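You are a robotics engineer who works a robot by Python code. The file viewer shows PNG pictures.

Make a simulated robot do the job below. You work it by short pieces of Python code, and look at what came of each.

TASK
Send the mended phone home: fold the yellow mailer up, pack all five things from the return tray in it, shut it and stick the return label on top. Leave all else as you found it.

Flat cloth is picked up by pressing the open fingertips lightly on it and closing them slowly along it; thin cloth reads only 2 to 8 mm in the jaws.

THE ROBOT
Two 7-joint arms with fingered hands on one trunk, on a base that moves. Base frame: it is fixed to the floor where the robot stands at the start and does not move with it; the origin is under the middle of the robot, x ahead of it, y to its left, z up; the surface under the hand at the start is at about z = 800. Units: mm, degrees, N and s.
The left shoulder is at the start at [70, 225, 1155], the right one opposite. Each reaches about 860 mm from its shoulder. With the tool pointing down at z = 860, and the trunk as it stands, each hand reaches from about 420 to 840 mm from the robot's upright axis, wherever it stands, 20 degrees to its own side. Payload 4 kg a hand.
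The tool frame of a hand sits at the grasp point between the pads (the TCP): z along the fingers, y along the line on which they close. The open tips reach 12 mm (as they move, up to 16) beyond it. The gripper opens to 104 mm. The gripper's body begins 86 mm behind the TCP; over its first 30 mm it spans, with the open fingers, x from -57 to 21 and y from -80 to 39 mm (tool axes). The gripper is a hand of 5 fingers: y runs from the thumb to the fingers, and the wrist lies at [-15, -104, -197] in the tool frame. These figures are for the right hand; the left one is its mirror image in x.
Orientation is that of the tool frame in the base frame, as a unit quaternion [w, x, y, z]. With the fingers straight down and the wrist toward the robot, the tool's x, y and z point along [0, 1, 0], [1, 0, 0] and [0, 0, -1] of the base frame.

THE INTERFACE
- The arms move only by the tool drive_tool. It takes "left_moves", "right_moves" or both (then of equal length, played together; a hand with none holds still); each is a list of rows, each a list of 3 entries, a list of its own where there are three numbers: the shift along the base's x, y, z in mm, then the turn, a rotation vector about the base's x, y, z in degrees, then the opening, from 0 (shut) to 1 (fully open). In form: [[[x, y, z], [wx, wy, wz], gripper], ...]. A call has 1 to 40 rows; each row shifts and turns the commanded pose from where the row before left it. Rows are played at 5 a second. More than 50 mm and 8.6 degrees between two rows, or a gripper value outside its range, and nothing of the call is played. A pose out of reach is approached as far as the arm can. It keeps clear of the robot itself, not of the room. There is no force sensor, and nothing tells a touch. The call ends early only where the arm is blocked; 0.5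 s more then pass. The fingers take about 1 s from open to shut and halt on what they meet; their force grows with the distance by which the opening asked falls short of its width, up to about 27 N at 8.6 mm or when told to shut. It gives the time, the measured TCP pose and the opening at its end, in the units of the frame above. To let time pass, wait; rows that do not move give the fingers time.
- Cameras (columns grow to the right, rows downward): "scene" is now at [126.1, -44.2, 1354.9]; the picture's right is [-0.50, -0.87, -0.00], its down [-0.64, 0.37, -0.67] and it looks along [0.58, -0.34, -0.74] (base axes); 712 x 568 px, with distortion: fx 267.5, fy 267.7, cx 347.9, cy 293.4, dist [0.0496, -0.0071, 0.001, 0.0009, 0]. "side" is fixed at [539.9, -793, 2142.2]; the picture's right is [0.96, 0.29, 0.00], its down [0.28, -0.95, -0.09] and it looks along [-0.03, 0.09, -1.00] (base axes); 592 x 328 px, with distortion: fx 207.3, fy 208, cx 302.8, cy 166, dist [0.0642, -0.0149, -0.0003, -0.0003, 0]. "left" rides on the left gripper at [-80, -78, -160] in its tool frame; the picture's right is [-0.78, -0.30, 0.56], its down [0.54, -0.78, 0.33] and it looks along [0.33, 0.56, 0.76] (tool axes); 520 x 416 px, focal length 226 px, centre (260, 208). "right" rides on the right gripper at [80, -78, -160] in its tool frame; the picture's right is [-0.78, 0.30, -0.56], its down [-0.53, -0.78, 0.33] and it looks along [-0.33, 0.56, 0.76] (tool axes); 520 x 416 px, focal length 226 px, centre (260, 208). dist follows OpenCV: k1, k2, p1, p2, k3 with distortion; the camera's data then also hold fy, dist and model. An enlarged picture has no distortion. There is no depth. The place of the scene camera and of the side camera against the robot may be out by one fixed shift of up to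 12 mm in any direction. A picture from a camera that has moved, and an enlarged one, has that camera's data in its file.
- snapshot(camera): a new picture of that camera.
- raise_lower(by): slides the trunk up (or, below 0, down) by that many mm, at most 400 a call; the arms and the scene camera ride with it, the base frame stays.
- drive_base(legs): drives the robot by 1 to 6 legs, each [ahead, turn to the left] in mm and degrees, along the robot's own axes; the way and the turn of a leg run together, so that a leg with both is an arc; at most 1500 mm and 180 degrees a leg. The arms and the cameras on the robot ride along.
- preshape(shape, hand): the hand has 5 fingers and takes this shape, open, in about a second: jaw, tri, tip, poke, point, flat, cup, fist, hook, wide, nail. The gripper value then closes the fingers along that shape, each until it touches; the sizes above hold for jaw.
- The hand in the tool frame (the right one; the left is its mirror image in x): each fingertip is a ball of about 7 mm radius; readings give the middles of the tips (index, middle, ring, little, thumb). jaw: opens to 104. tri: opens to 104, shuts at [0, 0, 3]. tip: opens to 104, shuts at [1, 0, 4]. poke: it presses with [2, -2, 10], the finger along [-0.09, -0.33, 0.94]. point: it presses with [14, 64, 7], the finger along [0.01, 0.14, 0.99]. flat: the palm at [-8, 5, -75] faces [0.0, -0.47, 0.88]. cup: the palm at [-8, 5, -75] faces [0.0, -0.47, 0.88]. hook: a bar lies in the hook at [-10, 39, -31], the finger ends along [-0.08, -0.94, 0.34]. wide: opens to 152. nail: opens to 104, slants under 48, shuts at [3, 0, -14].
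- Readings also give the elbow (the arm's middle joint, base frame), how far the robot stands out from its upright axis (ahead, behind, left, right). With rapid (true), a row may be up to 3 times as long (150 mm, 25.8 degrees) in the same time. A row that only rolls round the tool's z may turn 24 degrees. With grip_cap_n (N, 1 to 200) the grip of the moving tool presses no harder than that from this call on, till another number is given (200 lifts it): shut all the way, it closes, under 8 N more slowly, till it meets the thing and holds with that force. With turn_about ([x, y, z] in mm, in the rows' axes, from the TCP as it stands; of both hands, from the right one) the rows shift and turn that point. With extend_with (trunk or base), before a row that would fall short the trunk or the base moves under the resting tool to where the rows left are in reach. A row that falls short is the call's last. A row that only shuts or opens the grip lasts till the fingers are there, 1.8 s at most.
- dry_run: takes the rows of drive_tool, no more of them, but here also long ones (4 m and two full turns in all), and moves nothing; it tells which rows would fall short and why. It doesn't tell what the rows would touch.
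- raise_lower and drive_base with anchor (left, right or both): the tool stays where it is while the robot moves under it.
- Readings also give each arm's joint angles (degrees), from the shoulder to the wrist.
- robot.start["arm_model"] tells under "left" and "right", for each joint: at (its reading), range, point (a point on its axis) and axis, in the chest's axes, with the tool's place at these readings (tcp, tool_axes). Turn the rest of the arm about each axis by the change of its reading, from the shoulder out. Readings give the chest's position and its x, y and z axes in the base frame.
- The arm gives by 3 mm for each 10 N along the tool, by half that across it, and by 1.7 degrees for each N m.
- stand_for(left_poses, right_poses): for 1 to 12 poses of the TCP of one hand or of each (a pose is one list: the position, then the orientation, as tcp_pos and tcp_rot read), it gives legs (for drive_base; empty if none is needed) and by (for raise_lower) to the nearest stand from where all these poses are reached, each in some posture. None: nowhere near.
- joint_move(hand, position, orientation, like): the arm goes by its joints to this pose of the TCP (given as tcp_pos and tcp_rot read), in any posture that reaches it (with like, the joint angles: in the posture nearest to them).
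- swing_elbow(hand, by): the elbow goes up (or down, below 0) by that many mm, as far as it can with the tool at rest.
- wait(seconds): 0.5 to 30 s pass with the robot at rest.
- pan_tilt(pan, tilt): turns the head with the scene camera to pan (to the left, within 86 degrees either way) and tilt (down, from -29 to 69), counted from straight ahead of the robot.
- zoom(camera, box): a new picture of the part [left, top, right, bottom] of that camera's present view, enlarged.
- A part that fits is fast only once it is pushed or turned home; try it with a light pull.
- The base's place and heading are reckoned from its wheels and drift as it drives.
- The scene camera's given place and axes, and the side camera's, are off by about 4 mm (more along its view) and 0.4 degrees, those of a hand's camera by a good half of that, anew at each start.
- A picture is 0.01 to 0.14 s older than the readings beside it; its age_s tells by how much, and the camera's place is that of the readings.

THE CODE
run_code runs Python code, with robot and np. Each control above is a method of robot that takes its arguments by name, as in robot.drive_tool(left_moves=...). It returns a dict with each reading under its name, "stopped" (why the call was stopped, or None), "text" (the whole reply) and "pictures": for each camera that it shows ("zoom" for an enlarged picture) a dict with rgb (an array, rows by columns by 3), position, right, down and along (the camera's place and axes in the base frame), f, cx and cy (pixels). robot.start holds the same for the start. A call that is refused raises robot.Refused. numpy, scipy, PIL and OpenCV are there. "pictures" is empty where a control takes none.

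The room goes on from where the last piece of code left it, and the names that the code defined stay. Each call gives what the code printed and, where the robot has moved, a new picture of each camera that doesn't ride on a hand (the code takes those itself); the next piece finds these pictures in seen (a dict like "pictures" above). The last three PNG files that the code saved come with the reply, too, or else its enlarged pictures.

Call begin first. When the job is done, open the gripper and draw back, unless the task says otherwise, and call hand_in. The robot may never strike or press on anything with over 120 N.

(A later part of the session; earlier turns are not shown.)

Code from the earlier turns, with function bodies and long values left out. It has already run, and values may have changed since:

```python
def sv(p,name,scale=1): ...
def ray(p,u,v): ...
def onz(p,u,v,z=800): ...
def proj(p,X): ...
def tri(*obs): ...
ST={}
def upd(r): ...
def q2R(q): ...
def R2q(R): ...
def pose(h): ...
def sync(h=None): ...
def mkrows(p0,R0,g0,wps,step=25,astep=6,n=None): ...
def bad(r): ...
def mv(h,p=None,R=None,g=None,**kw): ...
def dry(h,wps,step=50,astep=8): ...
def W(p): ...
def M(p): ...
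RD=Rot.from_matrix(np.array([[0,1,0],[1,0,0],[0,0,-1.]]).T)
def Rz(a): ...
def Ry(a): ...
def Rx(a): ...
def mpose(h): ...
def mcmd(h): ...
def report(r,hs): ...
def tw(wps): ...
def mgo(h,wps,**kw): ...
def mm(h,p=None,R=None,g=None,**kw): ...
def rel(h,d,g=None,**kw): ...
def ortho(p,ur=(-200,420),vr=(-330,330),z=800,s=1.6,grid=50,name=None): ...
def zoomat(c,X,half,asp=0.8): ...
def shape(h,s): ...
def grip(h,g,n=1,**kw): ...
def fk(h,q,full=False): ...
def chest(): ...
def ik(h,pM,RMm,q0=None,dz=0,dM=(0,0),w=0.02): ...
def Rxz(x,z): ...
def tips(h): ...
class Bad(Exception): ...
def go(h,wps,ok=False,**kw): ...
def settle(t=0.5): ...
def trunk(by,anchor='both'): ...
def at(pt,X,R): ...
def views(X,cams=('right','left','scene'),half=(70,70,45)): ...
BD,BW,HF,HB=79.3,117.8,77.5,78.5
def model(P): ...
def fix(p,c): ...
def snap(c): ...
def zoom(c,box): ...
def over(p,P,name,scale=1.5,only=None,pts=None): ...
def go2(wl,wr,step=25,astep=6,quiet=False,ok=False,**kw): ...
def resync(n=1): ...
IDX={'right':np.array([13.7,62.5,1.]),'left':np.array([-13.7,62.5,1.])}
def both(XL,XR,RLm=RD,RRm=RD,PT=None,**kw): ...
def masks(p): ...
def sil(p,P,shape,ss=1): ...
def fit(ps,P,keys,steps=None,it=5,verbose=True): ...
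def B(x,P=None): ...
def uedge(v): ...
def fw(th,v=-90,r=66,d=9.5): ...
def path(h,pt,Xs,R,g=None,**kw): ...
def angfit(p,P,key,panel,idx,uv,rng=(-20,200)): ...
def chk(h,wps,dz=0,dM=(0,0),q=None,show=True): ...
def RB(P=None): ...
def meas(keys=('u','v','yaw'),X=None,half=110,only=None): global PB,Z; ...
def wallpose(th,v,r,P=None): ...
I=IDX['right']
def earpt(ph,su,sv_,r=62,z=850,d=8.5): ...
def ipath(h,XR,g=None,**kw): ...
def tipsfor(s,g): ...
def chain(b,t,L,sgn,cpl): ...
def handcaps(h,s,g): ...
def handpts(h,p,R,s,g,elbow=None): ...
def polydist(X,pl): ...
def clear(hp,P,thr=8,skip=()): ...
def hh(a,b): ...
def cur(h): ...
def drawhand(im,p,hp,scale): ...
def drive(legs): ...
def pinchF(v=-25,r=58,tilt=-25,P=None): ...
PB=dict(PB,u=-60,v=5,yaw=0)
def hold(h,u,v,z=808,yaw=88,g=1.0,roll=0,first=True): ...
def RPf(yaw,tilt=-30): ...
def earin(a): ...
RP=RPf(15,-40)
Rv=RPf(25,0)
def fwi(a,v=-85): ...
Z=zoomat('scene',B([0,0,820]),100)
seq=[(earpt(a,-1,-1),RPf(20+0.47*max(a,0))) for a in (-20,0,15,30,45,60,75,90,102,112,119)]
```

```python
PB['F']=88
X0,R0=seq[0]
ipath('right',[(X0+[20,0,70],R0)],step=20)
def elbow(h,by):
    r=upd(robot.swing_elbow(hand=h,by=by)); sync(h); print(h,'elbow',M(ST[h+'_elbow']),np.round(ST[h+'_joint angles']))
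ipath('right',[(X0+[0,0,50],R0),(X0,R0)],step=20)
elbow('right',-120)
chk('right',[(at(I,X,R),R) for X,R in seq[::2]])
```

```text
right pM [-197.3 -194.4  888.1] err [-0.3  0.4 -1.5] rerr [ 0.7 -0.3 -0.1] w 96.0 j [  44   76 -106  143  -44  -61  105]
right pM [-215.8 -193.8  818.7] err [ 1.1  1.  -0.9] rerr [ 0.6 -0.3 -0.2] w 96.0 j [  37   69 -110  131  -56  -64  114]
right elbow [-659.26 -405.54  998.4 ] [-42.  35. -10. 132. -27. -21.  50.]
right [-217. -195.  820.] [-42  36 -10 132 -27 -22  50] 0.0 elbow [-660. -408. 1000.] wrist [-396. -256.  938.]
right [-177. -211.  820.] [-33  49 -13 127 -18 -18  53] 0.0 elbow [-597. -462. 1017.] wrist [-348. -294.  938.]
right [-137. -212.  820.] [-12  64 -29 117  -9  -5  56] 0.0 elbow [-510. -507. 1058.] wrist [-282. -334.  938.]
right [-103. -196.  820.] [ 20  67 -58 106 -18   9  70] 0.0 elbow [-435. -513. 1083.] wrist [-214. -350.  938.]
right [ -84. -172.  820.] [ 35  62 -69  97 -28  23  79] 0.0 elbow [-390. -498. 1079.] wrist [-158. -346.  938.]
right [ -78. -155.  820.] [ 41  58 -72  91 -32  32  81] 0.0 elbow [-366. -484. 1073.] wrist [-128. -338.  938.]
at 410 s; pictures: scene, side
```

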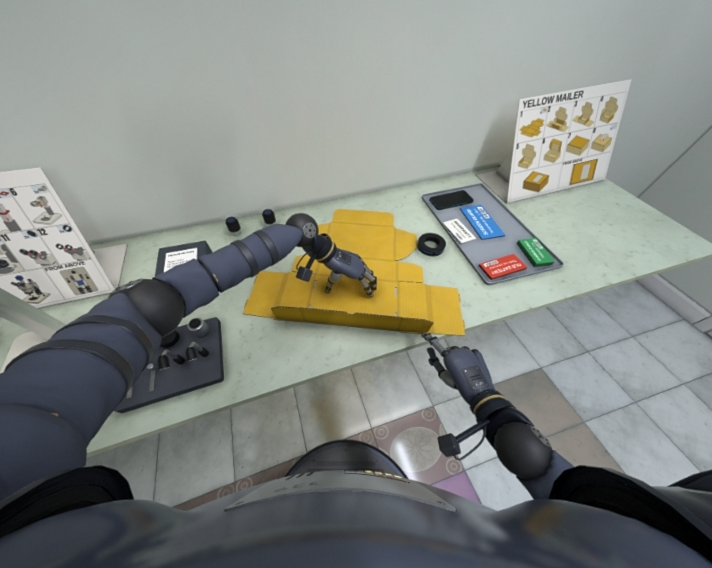

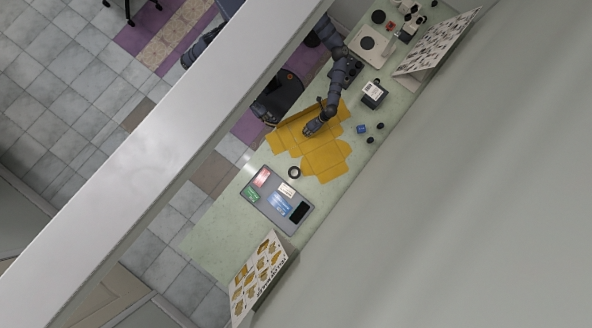

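```python
ipath('right',seq,step=20,astep=8)
upd(robot.wait(seconds=25))
ipath('right',[(earpt(a,-1,-1),RPf(20+0.47*max(a,0))) for a in (105,90,75,60)],step=20,astep=8)
PB['FR']=95; meas(half=100)
```

```text
right pM [ -78.4 -155.   819.3] err [-0.2 -0.  -0.3] rerr [0.  0.1 0. ] w 96.0 j [ 48  59 -83  91 -22  30  74]
right pM [-117.1 -205.8  817.4] err [ 1.4 -0.  -2.2] rerr [-0.1 -0.2 -0. ] w 96.0 j [  5  67 -45 111  -3   2  54]
{'u': -43.2, 'v': -6.8, 'yaw': -5.6, 'F': 88, 'FR': 95} cost 2502
at 442 s; pictures: scene, side, a.png
```

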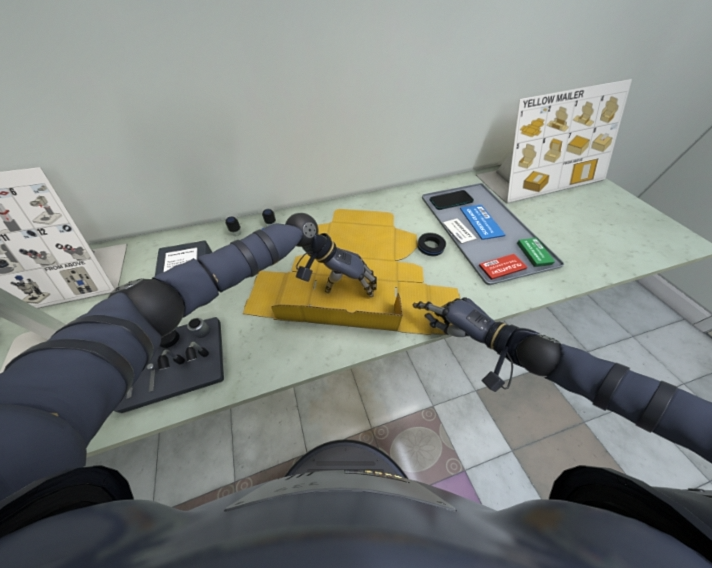

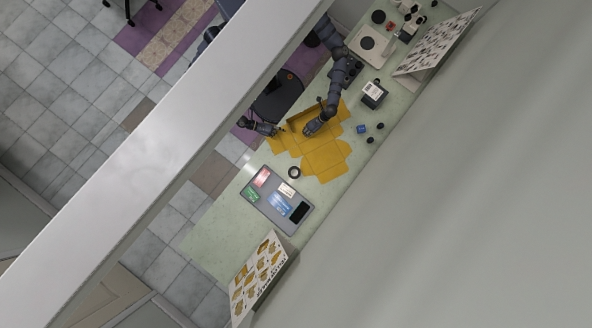

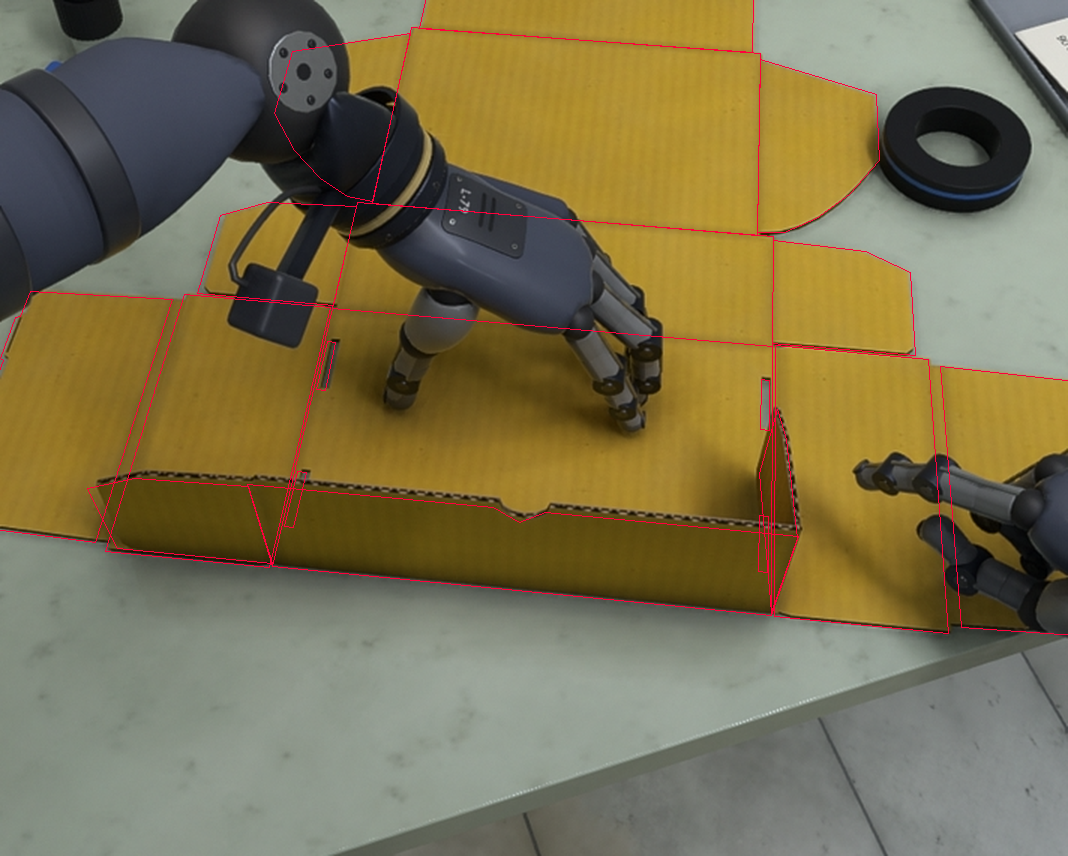

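```python
PB['F']=90
def unhold(h,to=None):
    p,R=mcmd(h); up=R.apply([0,0,-1.])
    w=[(p+up*25,None,None),(p+up*125,None,None)]
    if to is not None: w.append(to)
    mgo(h,w,step=30,astep=8)
ipath('right',[(B([-30,-200,930]),RPf(50,-10))],step=30)
unhold('left',([-10,240,930],Rz(-15)*RD,None))
shape('left','point');shape('right','jaw')
e=B([75,245,0]);print(e)
Rl=Rz(-10)*RD
ipath('left',[([e[0]+18,e[1],880],Rl),([e[0]+18,e[1],815],Rl)],step=30)
resync()
ipath('left',[([e[0]+18,e[1],804],Rl),([e[0]+5,e[1],804],Rl),([e[0]-30,e[1]+3,804],Rl)],step=6)
print(tips('left')[0])
ipath('left',[([e[0]-20,e[1]+3,806],Rl),([e[0]-20,e[1]+13,900],Rl)],step=25)
PB['yaw']=0;PB['u']=-50;meas(half=130)
```

```text
right pM [-124.5 -258.5  918.4] err [ 2.7 -2.7 -1.7] rerr [-0.1  0.1  0.2] w 96.0 j [ 108   82 -134  122   82  -20   -6]
left pM [ -8.3 240.  932.4] err [1.7 0.  2.4] rerr [ 0.4 -0.1  0. ] w 96.0 j [ 57  55 -64 109  51 -64  37]
[ 55.4  229.72   0.  ]
left pM [ 14.6 253.4 816.6] err [ 0.4 -0.7  0.6] rerr [ 0.2  0.  -0.4] w 0.0 j [ 48  49 -67  94  40 -51  40]
left offset [ 2.2 -0.   1.4]
right offset [ 3.2 -1.7 -3. ]
left pM [-33.1 255.  805.3] err [ 0.7 -2.   0.3] rerr [ 0.1 -0.2  0.3] w 0.0 j [ 42  54 -66 104  33 -52  48]
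[ 26.31 231.33 805.46]
left pM [-24.7 262.6 901. ] err [-0.9 -4.5  0. ] rerr [0.2 0.  0.2] w 96.1 j [ 52  59 -63 110  46 -61  43]
{'u': -57.0, 'v': -12.8, 'yaw': -0.5, 'F': 90, 'FR': 95} cost 2421
at 458 s; pictures: scene, side, a.png
```

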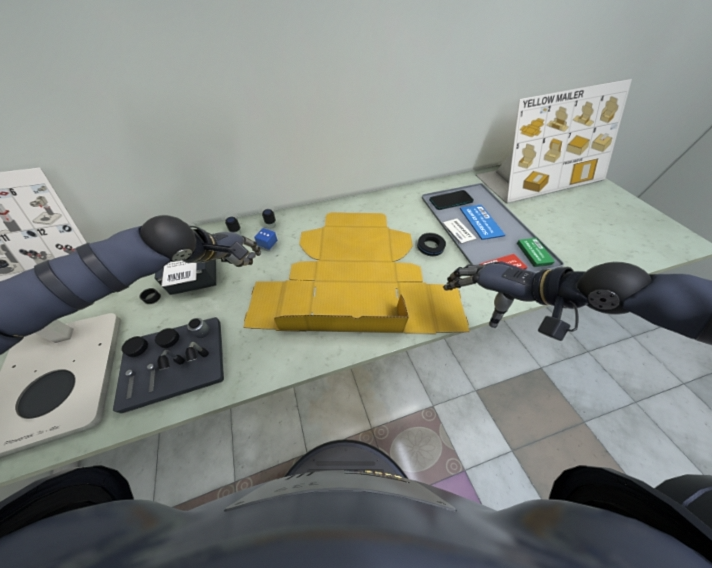

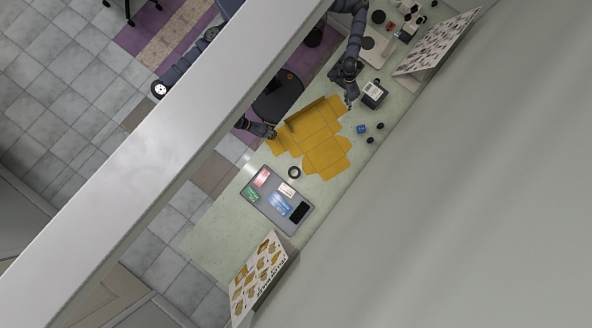

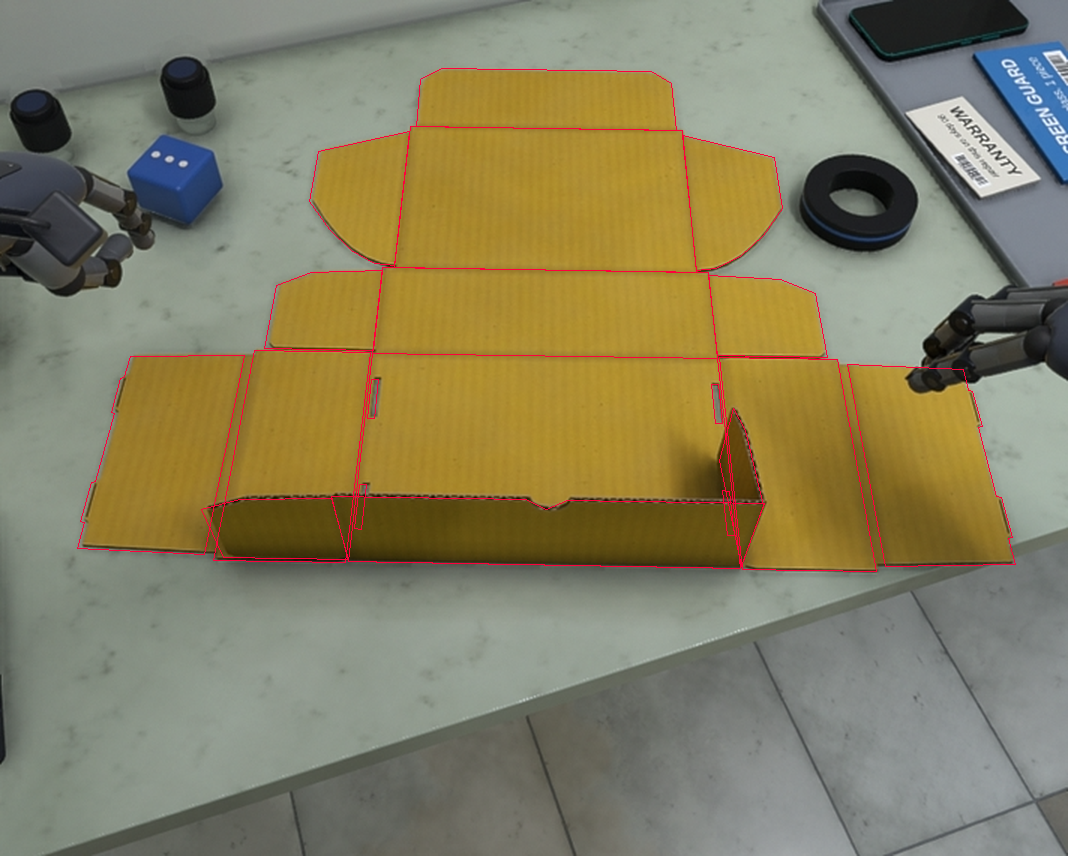

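```python
elbow('right',-120)
Rh=RB()*Rz(88)*RD
print(clear(handpts('right',B([22,-15,815]),Rh,'jaw',1),PB,10))
mm('right',B([10,-100,960]),Rh,step=30,astep=8)
hold('right',22,-15)
seq=[(earpt(a,-1,1),RPf(-20-0.47*max(a,0))) for a in (-20,0,15,30,45,60,75,90,102,112,119)]
X0,R0=seq[0]
ipath('left',[(X0+[40,30,70],R0),(X0+[0,0,55],R0),(X0,R0)],step=25)
chk('left',[(at(IDX['left'],X,R),R) for X,R in seq[::2]])
```

```text
right elbow [-477.73 -526.05 1105.4 ] [ -1.  71. -12. 123.  78. -44. -14.]
[(1, 'base', 'middle'), (2, 'base', 'index'), (2, 'base', 'thumb'), (4, 'table', 'middle'), (5, 'base', 'ring'), (5, 'table', 'index'), (5, 'table', 'thumb'), (8, 'table', 'ring')]
right pM [ -52.1 -112.4  961. ] err [-4.2  0.5  1. ] rerr [ 0.1 -0.3  0.3] w 102.1 j [ 50  35 -41  96  84 -86 -43]
right pM [-37.5 -27.8 936.2] err [-2.4  0.1  1.2] rerr [ 0.1 -0.3  0.2] w 102.1 j [ 52  24 -47  89  77 -82 -39]
right pM [-36.4 -27.5 814.3] err [-1.3  0.4  6.3] rerr [ 0.9 -0.1  0.1] w 101.4 j [ 43  21 -50  78  73 -71 -52]
[[-39.9, 31.6, 812.2], [-22.7, 30.6, 810.7], [-39.4, -87.4, 810.8]]
left pM [-210.2  193.4  821.3] err [0.3 0.1 1.7] rerr [-0.2 -0.2  0.2] w 96.1 j [  2  68 -65 131 -53 -45  99]
left [-210.  193.  820.] [  2  68 -65 131 -53 -44  99] 0.0 elbow [-493.  532. 1071.] wrist [-382.  273.  938.]
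left [-169.  205.  820.] [  8  70 -63 125 -50 -30 101] 0.0 elbow [-477.  537. 1085.] wrist [-330.  306.  938.]
left [-129.  202.  820.] [ 14  67 -57 114 -52  -5 103] 0.0 elbow [-461.  531. 1077.] wrist [-260.  339.  938.]
left [-97. 182. 820.] [ 22  60 -55 103 -51  17  99] 0.0 elbow [-428.  512. 1053.] wrist [-191.  347.  938.]
left [-80. 156. 820.] [ 30  53 -57  93 -52  33  96] 0.0 elbow [-390.  488. 1035.] wrist [-136.  338.  938.]
left [-77. 139. 820.] [ 34  48 -58  87 -52  42  93] 0.0 elbow [-366.  471. 1028.] wrist [-107.  326.  938.]
at 472 s; pictures: scene, side
```

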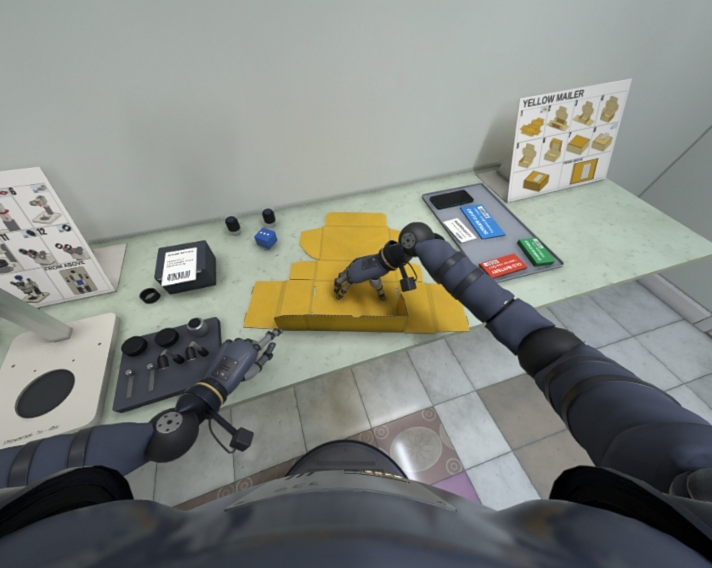

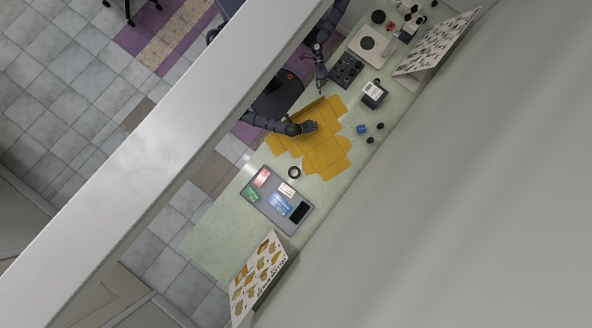

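```python
ipath('left',seq,step=20,astep=8)
upd(robot.wait(seconds=25))
ipath('left',[(earpt(a,-1,1),RPf(-20-0.47*max(a,0))) for a in (105,90,75,60)],step=20,astep=8)
PB['FL']=95; meas(half=110)
```

```text
left pM [-123.2  194.5  833. ] err [-46.5  55.6  13.4] rerr [ 0.3 -0.8 31.3] w 0.1 j [ 22  68 -63 114 -50  -3 103]
STOP stopped in row 10 (left hand): the arm was blocked; the commanded pose is now the measured one ['stopped in row 10 (left hand): the arm was blocked; the commanded pose is now the measured one']
Traceback (most recent call last):
  File "code59", line 2, in <module>
    ipath('left',seq,step=20,astep=8)
    ~~~~~^^^^^^^^^^^^^^^^^^^^^^^^^^^^
  File "code39", line 7, in ipath
    def ipath(h,XR,g=None,**kw): return mgo(h,[(at(IDX[h],X,R),R,g) for X,R in XR],**kw)
                                        ~~~^^^^^^^^^^^^^^^^^^^^^^^^^^^^^^^^^^^^^^^^^^^^^
  File "code8", line 22, in mgo
    def mgo(h,wps,**kw): return go(h,tw(wps),**kw)
                                ~~^^^^^^^^^^^^^^^^
  File "code14", line 6, in go
    if bad(r) and not ok: raise Bad()
                          ^^^^^^^^^^^
Bad
at 475 s; pictures: scene, side
```

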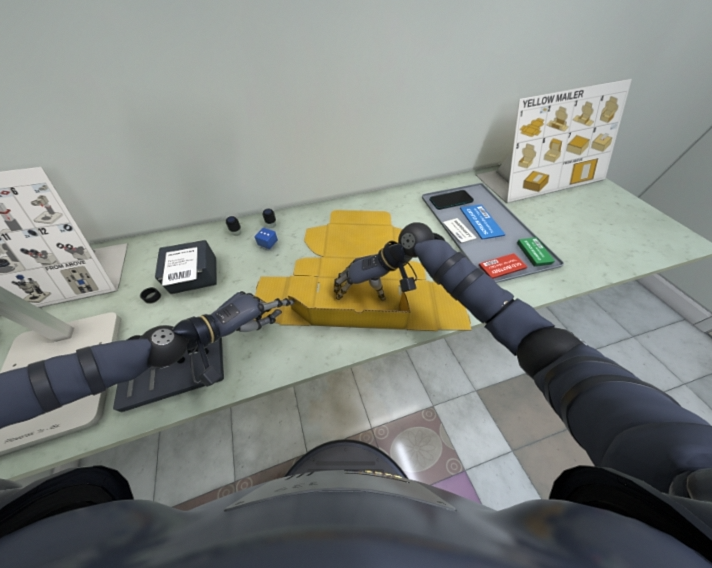

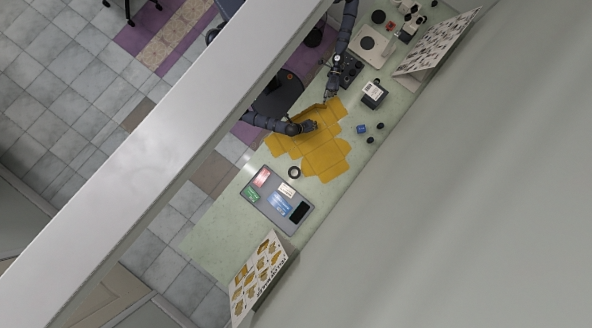

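```python
print(M(ST['left_elbow']),ST['left_fingertips'],tips('left')[0])
sv(zoom('scene',[0,230,320,486]),'a.png',1.6)
sv(zoom('side',[290,0,410,110]),'b.png',1.8)
sv(snap('left'),'c.png',1.8)
```

```text
[-444.66  535.06 1087.4 ] [[-14.6, 62.6, -0.5], [9.9, -7.5, -56.8], [24.4, -9.0, -62.9], [37.1, -9.8, -67.6], [-18.1, 31.6, -25.4]] [-95.89 145.64 864.6 ]
at 475 s; pictures: a.png, b.png, c.png
```

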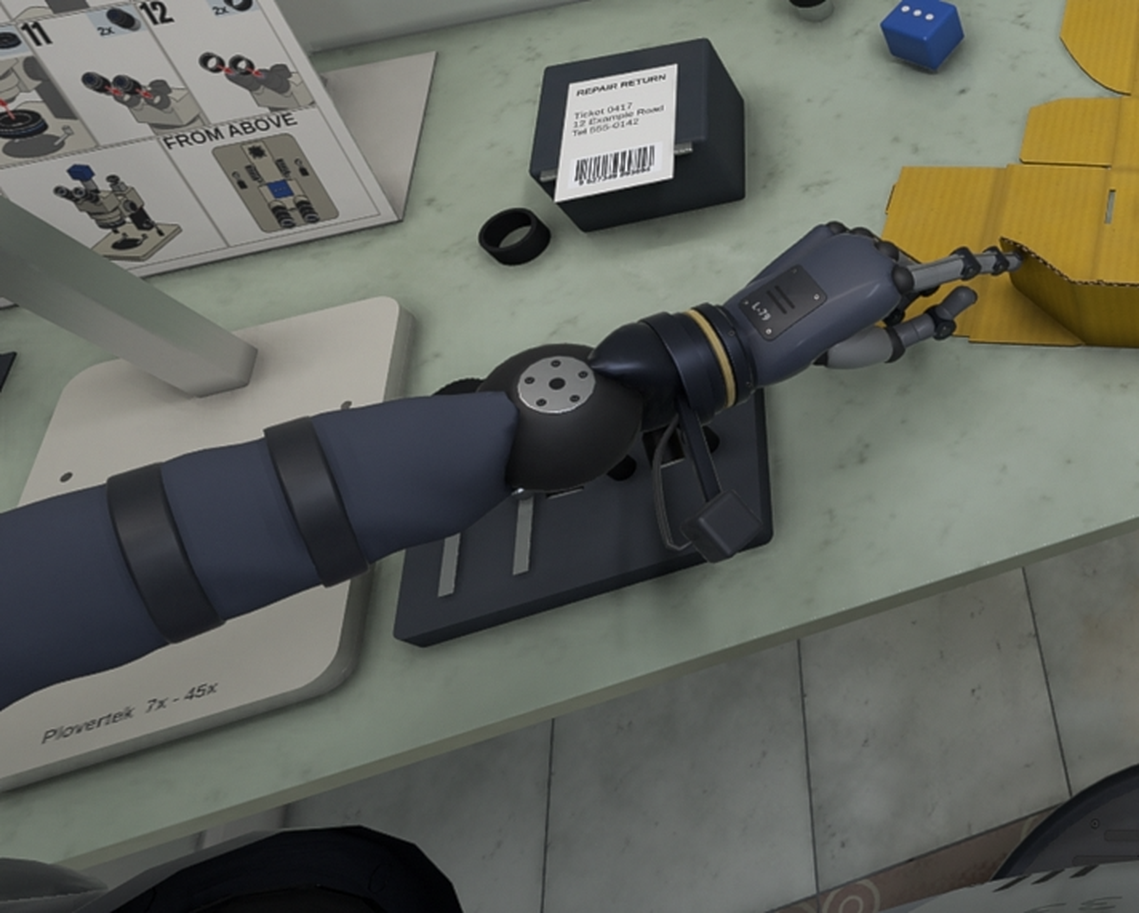

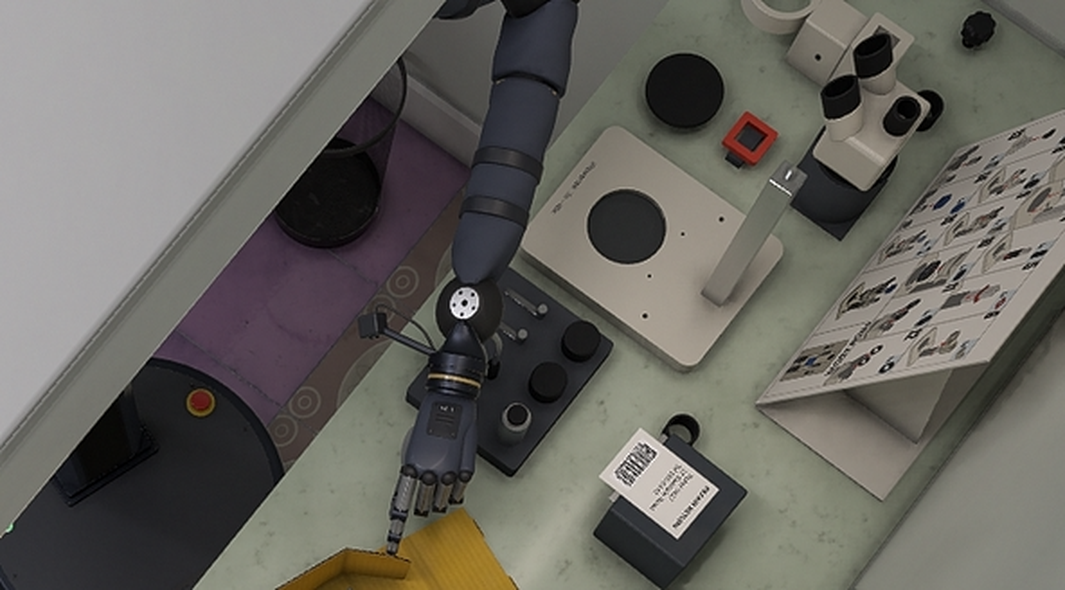

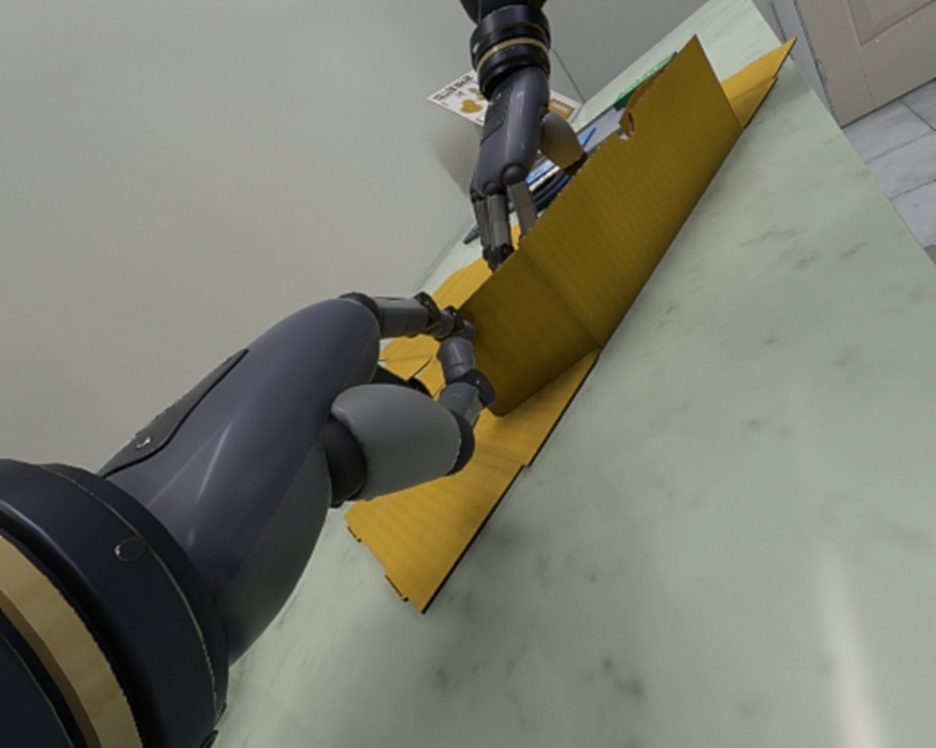

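```python
p,R=mcmd('left')
mm('left',p+[-14,12,-5],step=8)
PB['FL']=50; meas(half=110)
sv(zoomat('side',[-150,400,820],40),'b.png',1.5)
print(tips('right'),mpose('right')[0]-mcmd('right')[0])
```

```text
left pM [-136.3  208.3  827.7] err [ 0.9  1.8 -0.3] rerr [ 0.7  0.3 -0. ] w 0.1 j [ 11  69 -52 115 -53   0 103]
{'u': -45.8, 'v': -21.5, 'yaw': -2.0, 'F': 90, 'FR': 95, 'FL': 50} cost 2370
[[-40.76  31.99 810.58]
 [-23.81  32.89 809.61]
 [ -8.25  31.53 813.79]
 [  8.21  27.28 832.6 ]
 [-38.88 -86.32 807.71]] [-1.89  0.79  4.2 ]
at 476 s; pictures: scene, side, a.png, b.png
```

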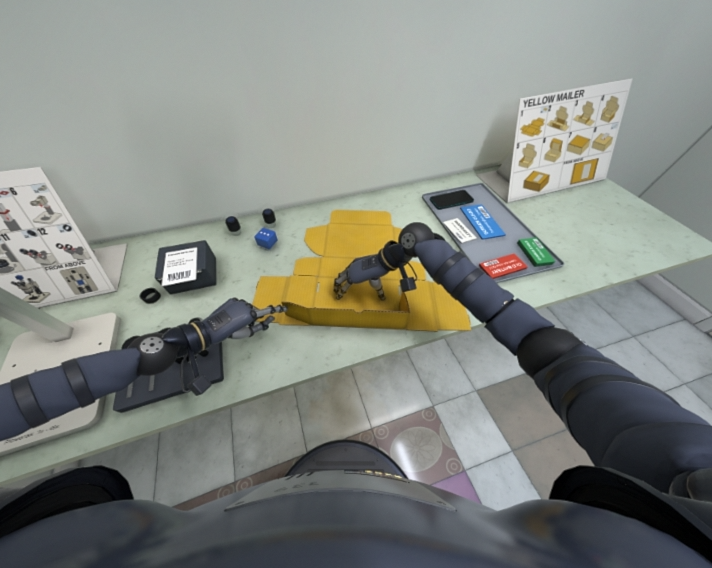

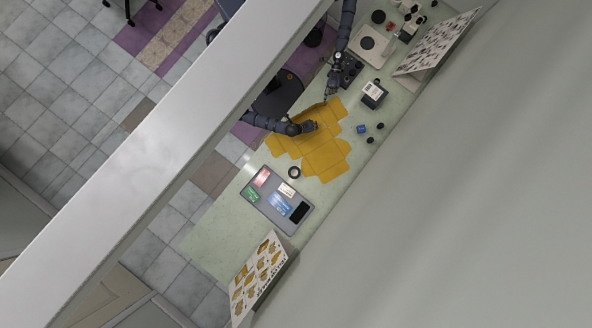

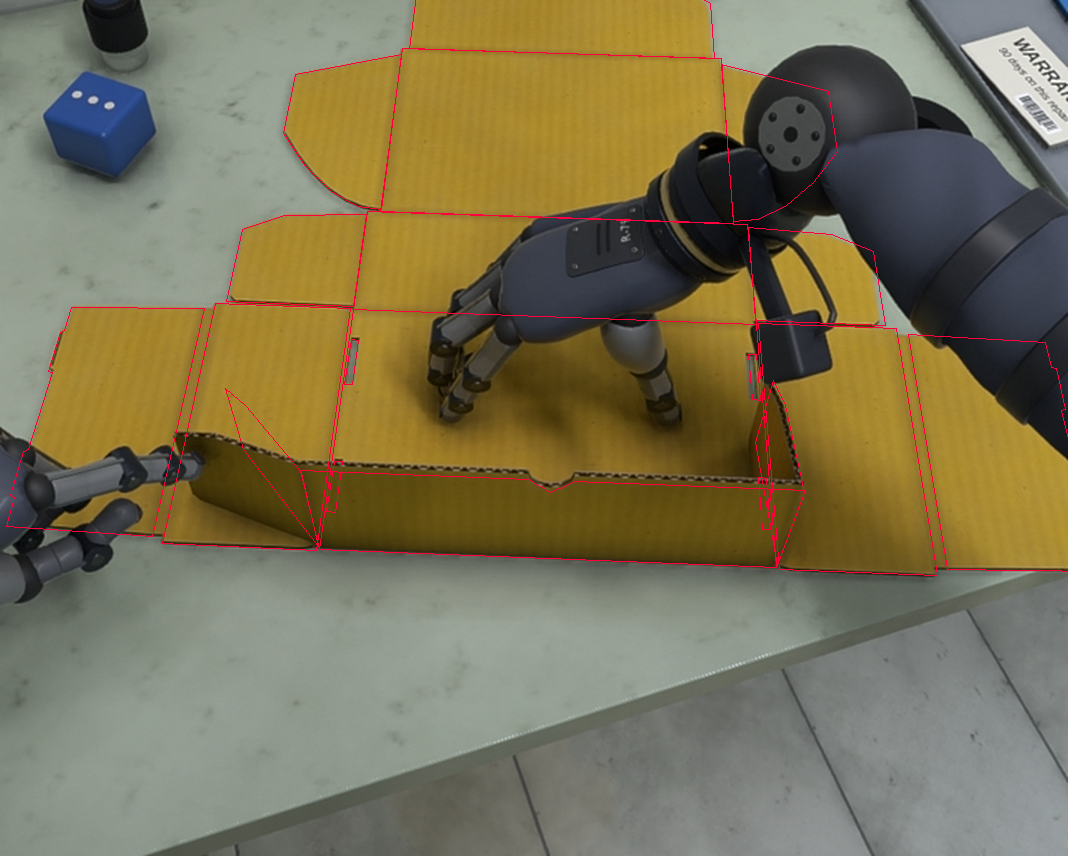

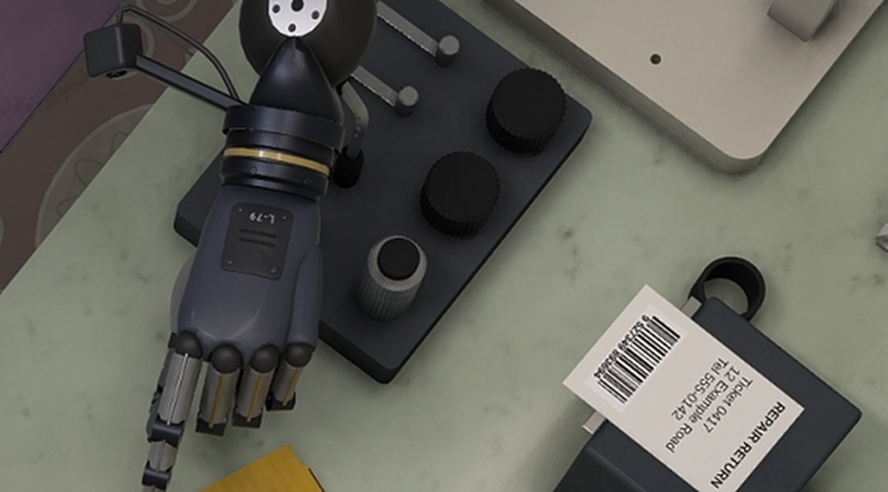

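```python
PB['F']=93
print(angfit(Z,PB,'FL','FL',2,(178/1.5,434/1.5)))
PB['FL']=28
z=zoomat('left',B([-60,160,810]),70); over(z,None,'a.png',2); over(z,PB,'b.png',2)
```

```text
(np.float64(22.0), np.float64(3.2))
at 476 s; pictures: a.png, b.png
```

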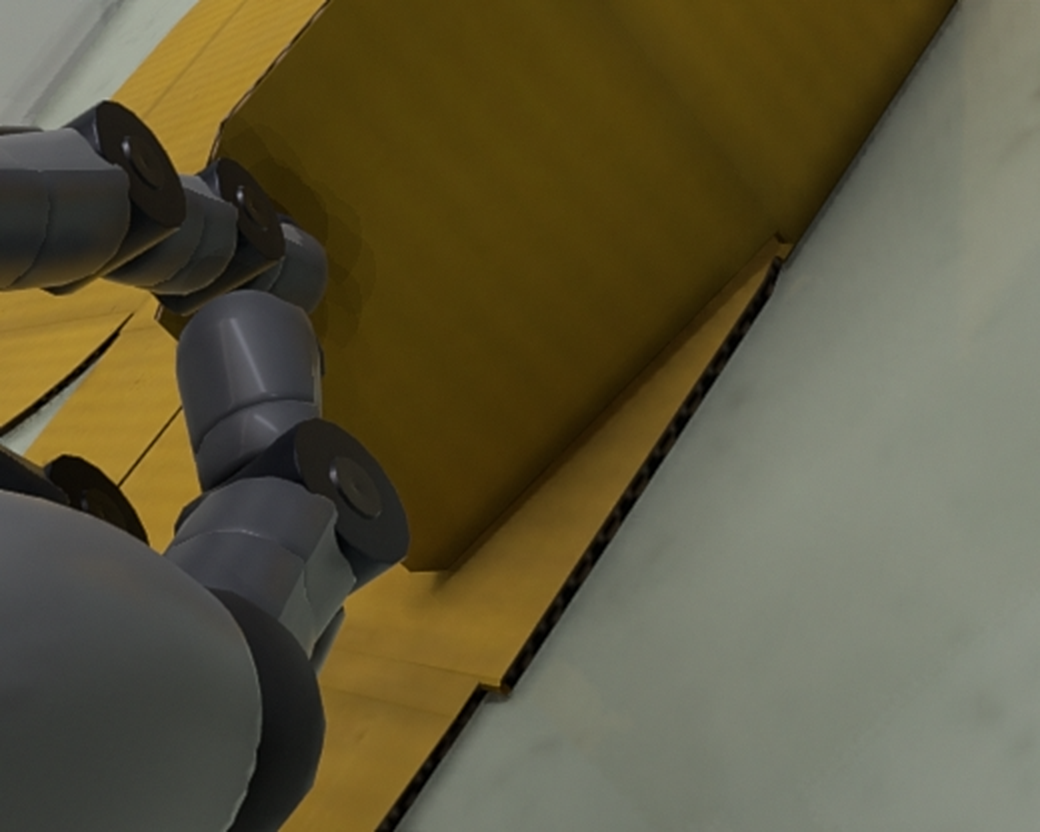

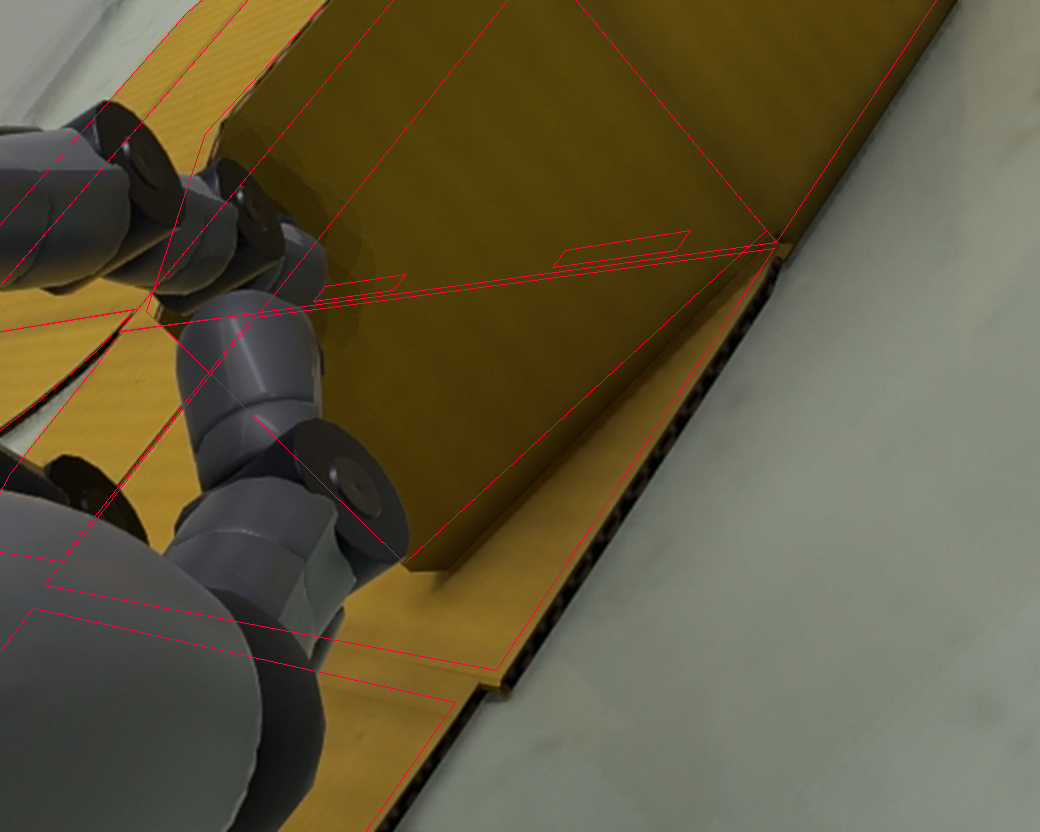

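```python
def RLe(a): return RPf(-44-0.25*(a-25),-25)
ipath('left',[(earpt(12,-1,1,z=842),RLe(25))],step=10,astep=4)
for a in (25,35,45,55):
    ipath('left',[(earpt(a,-1,1,z=842),RLe(a))],step=8,astep=4)
    if np.linalg.norm(mpose('left')[0]-mcmd('left')[0])>5: break
PB['FL']=a;meas(half=110)
```

```text
left pM [-144.5  217.   813.6] err [-0.4  5.3 -2.9] rerr [1.4 0.9 0.6] w 0.1 j [ 36  73 -81 115 -45  -5 102]
left pM [-132.3  217.   814.9] err [-2.1  8.4 -1.6] rerr [1.6 0.7 1.2] w 0.1 j [ 42  72 -87 114 -42  -6 101]
{'u': -45.8, 'v': -21.5, 'yaw': -2.0, 'F': 93, 'FR': 95, 'FL': 25} cost 2413
at 478 s; pictures: scene, side, a.png
```

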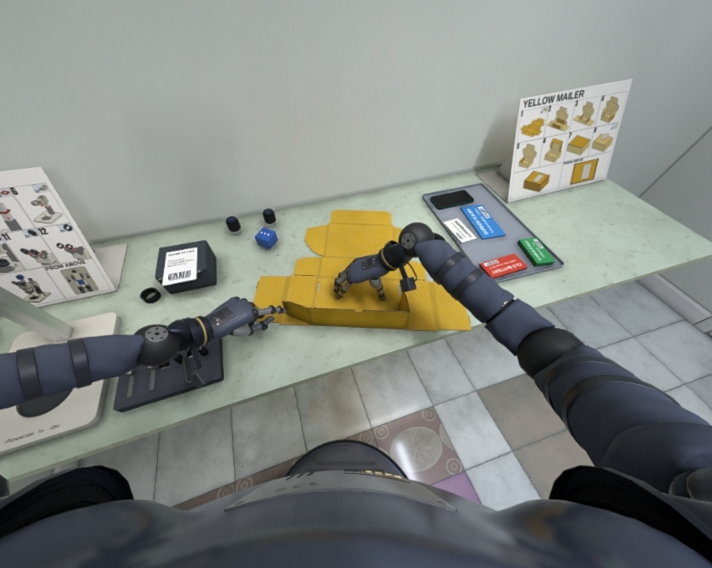

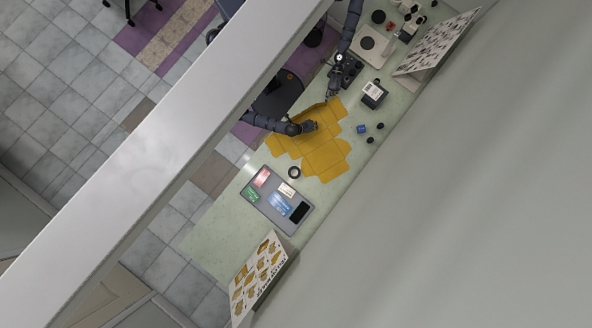

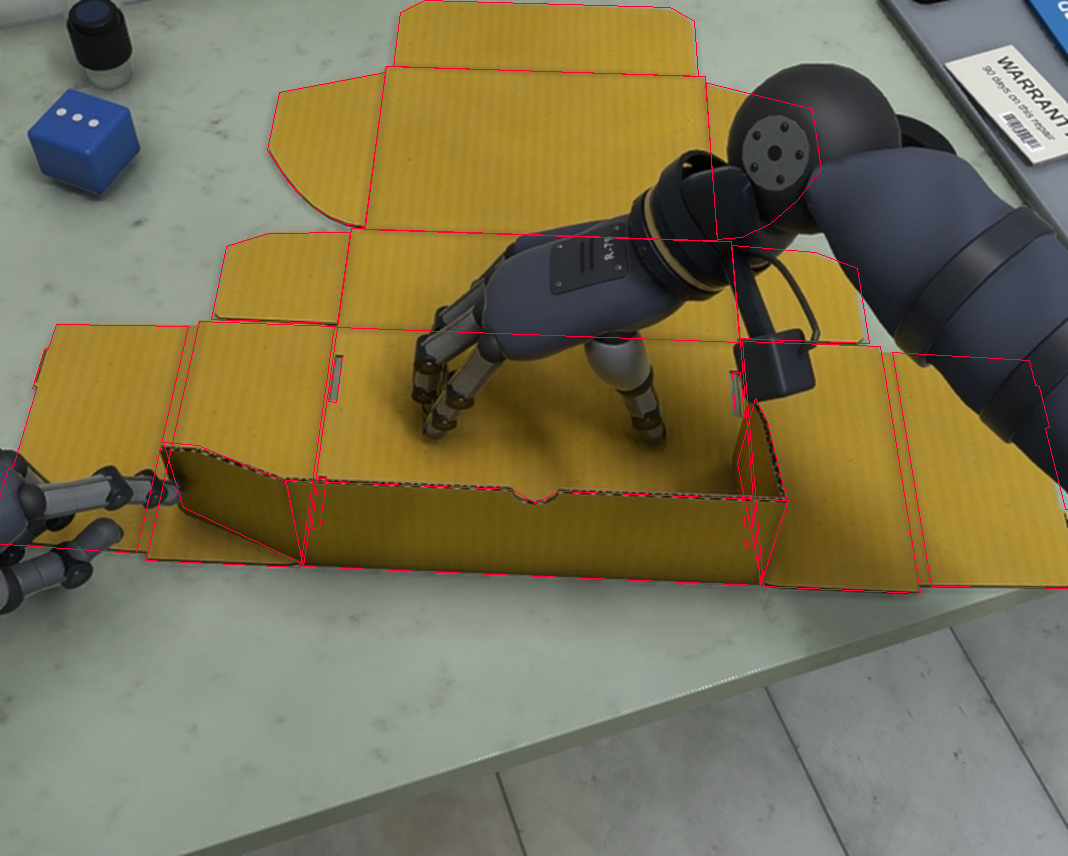

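```python
def RLe(a): return RPf(-44-0.3*(a-25),-3)
ipath('left',[(earpt(10,-1,1,z=852,r=58),RPf(-44,-25)),(earpt(10,-1,1,z=852,r=58),RLe(25))],step=10,astep=4)
resync() if False else None
upd(robot.wait(seconds=0.5)); print(mpose('left')[0]-mcmd('left')[0]); sync('left')
for a in (25,40,55,70,85,100,111,119):
    ipath('left',[(earpt(a,-1,1,z=852,r=58),RLe(a))],step=10,astep=4)
    if np.linalg.norm(mpose('left')[0]-mcmd('left')[0])>5: break
PB['FL']=a;meas(half=110)
```

```text
left pM [-149.6  211.3  849.8] err [ 1.2 -0.6  0.1] rerr [ 0.1 -0.1  0.2] w 0.1 j [ 106   59 -147  124   22  -18   64]
[ 1.21 -0.62  0.37]
left pM [-137.4  209.3  847.6] err [-1.6  0.4 -2.1] rerr [ 0.  -0.2  0.2] w 0.1 j [ 104   58 -144  121   26  -18   61]
left pM [-118.2  204.6  849.9] err [-0.5 -0.   0.2] rerr [ 0.1 -0.1 -0.1] w 0.1 j [ 107   52 -147  116   33  -10   54]
left pM [-104.1  197.1  848.2] err [-2.5  0.4 -1.5] rerr [ 0.1 -0.1  0. ] w 96.0 j [ 108   48 -148  112   54   -6   34]
left pM [-90.6 186.8 847.6] err [-2.2  1.  -2.1] rerr [ 0.1 -0.1  0.1] w 0.1 j [ 105   47 -143  108   99   -7  -14]
left pM [-80.3 173.6 848.3] err [-1.7  1.  -1.4] rerr [ 0.3 -0.2  0.2] w 0.1 j [  98   49 -132  105  107  -15  -28]
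left pM [-74.2 159.7 849.4] err [-1.6  1.3 -0.3] rerr [-0.1 -0.2  0.3] w 96.0 j [  93   48 -125  102  112  -20  -37]
left pM [-72.9 147.3 847.3] err [-2.1 -0.4 -2.4] rerr [-0.3  0.1  0.1] w 0.0 j [  90   47 -121  100  114  -23  -42]
left pM [-72.4 139.9 847.7] err [-1.7 -0.3 -2. ] rerr [-0.2 -0.   0.2] w 0.0 j [  89   46 -119   99  116  -25  -45]
{'u': -46.0, 'v': -21.5, 'yaw': -2.0, 'F': 93, 'FR': 95, 'FL': 119} cost 2131
at 491 s; pictures: scene, side, a.png
```

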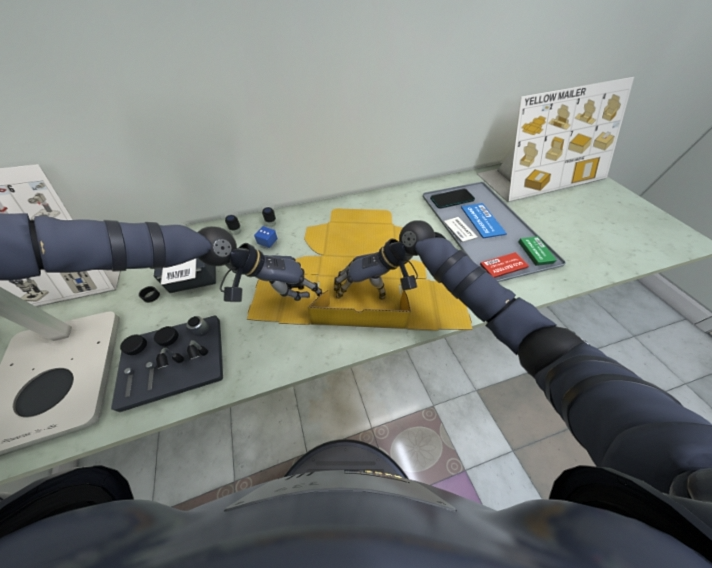

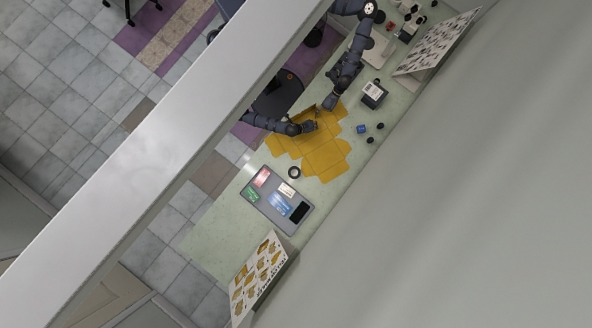

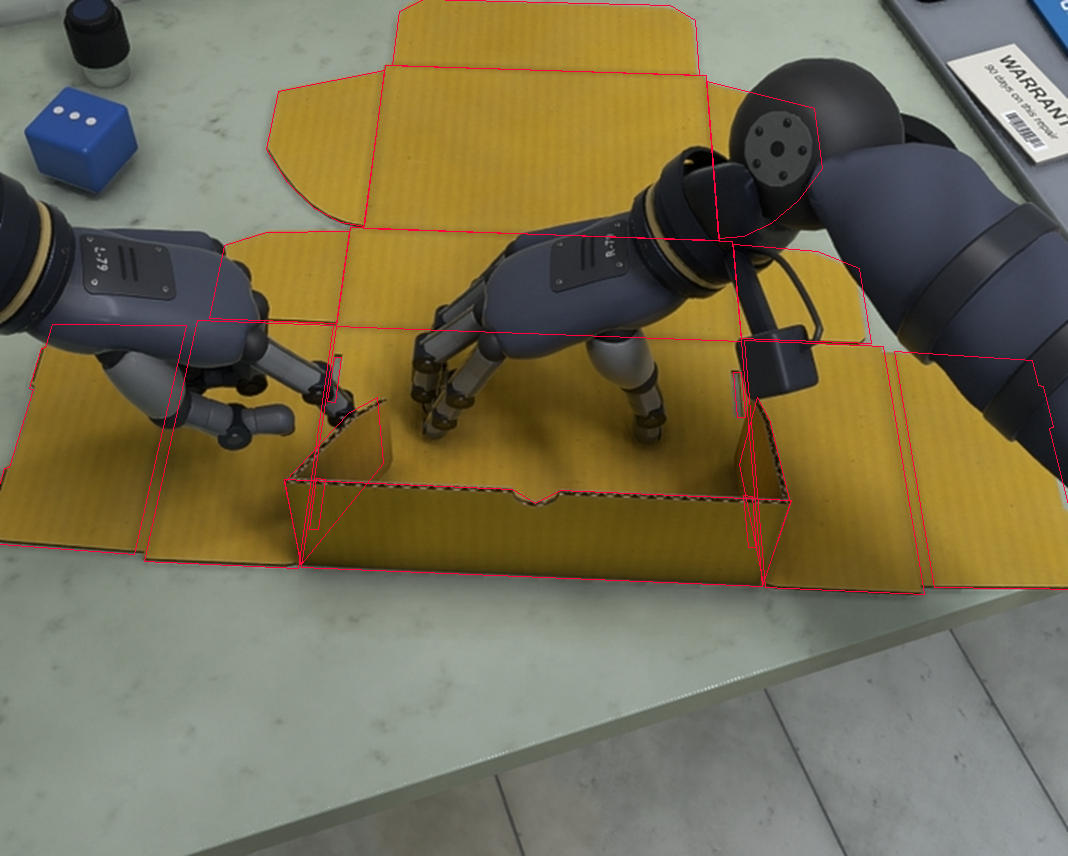

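```python
upd(robot.wait(seconds=18))
ipath('left',[(earpt(a,-1,1,z=852,r=58),RLe(119)) for a in (105,90,75)]+[(earpt(75,-1,1,z=950,r=58),RLe(119))],step=15,astep=4)
PB['FL']=96;PB['F']=92;meas(half=110)
def tiltP(be,P=None):
    P=P or PB; c=B([BD,0,0],P)+RB(P).apply(Ry(be).apply([-BD,0,0])); return dict(P,u=c[0],v=c[1],z=c[2],pitch=be,B=be)
def xpinch(be,v=20,r=60):
    X=np.array([BD,0,801])+Ry(be).apply([-2*BD+2,v,r]); return B(X),RB()*Ry(-15+be*0.7)*RD
Rh=RB()*Rz(88)*RD; ph=B([122,-65,815])
qr,e,ptr=ik('right',ph,Rh); print(qr,e,ptr); hr=handpts('right',ph,Rh,'jaw',0.7,ptr[0])
q=None
for be in (0,20,40,60):
    p,R=xpinch(be); q,e,pts=ik('left',p,R,q); hl=handpts('left',p,R,'tip',0,pts[0])
    print(be,q,e,hh(hl,hr),clear(hl,tiltP(be),4),[c for c in clear(hr,tiltP(be),20) if c[1] not in('B','table','L')])
```

```text
left pM [-70.7 184.8 947. ] err [-0.2  0.6 -0.7] rerr [-0.4 -0.1  0. ] w 0.0 j [ 100   56 -115  104  120  -39  -45]
{'u': -46.0, 'v': -21.0, 'yaw': -2.2, 'F': 92, 'FR': 95, 'FL': 96} cost 2578
[ 57.  14. -45.  43.  79. -75. -74.] 0.0 [[-217. -278. 1043.]
 [  81. -196. 1012.]]
0 [  23.   14.  -63.  119.  161.   91. -121.] 0.1 (133, 'cam', 'forearm') [(-2, 'F', 'thumb'), (0, 'F', 'index'), (1, 'F', 'indexM')] [(5, 'BR', 'thumb')]
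20 [  17.  -11.  -35.  114.  161.  101. -155.] 0.0 (116, 'cam', 'forearm') [(-3, 'F', 'thumb'), (0, 'F', 'index'), (0, 'F', 'indexM')] [(5, 'BR', 'thumb')]
40 [  31.  -20.  -24.   98.  161.  111. -162.] 12.7 (100, 'middleP', 'palm') [(-4, 'F', 'thumb'), (-2, 'F', 'indexM'), (0, 'F', 'index')] [(5, 'BR', 'thumb'), (18, 'F', 'cam'), (20, 'FR', 'cam')]
60 [  44.  -20.  -20.   81.  161.  112. -162.] 51.9 (74, 'indexM', 'palm') [(-5, 'F', 'thumb'), (-3, 'F', 'indexM'), (-2, 'F', 'index')] [(5, 'BR', 'thumb'), (11, 'F', 'cam'), (11, 'FR', 'cam'), (13, 'FR', 'thenar'), (17, 'FR', 'palm'), (18, 'F', 'bracket'), (18, 'FR', 'bracket')]
at 514 s; pictures: scene, side, a.png
```

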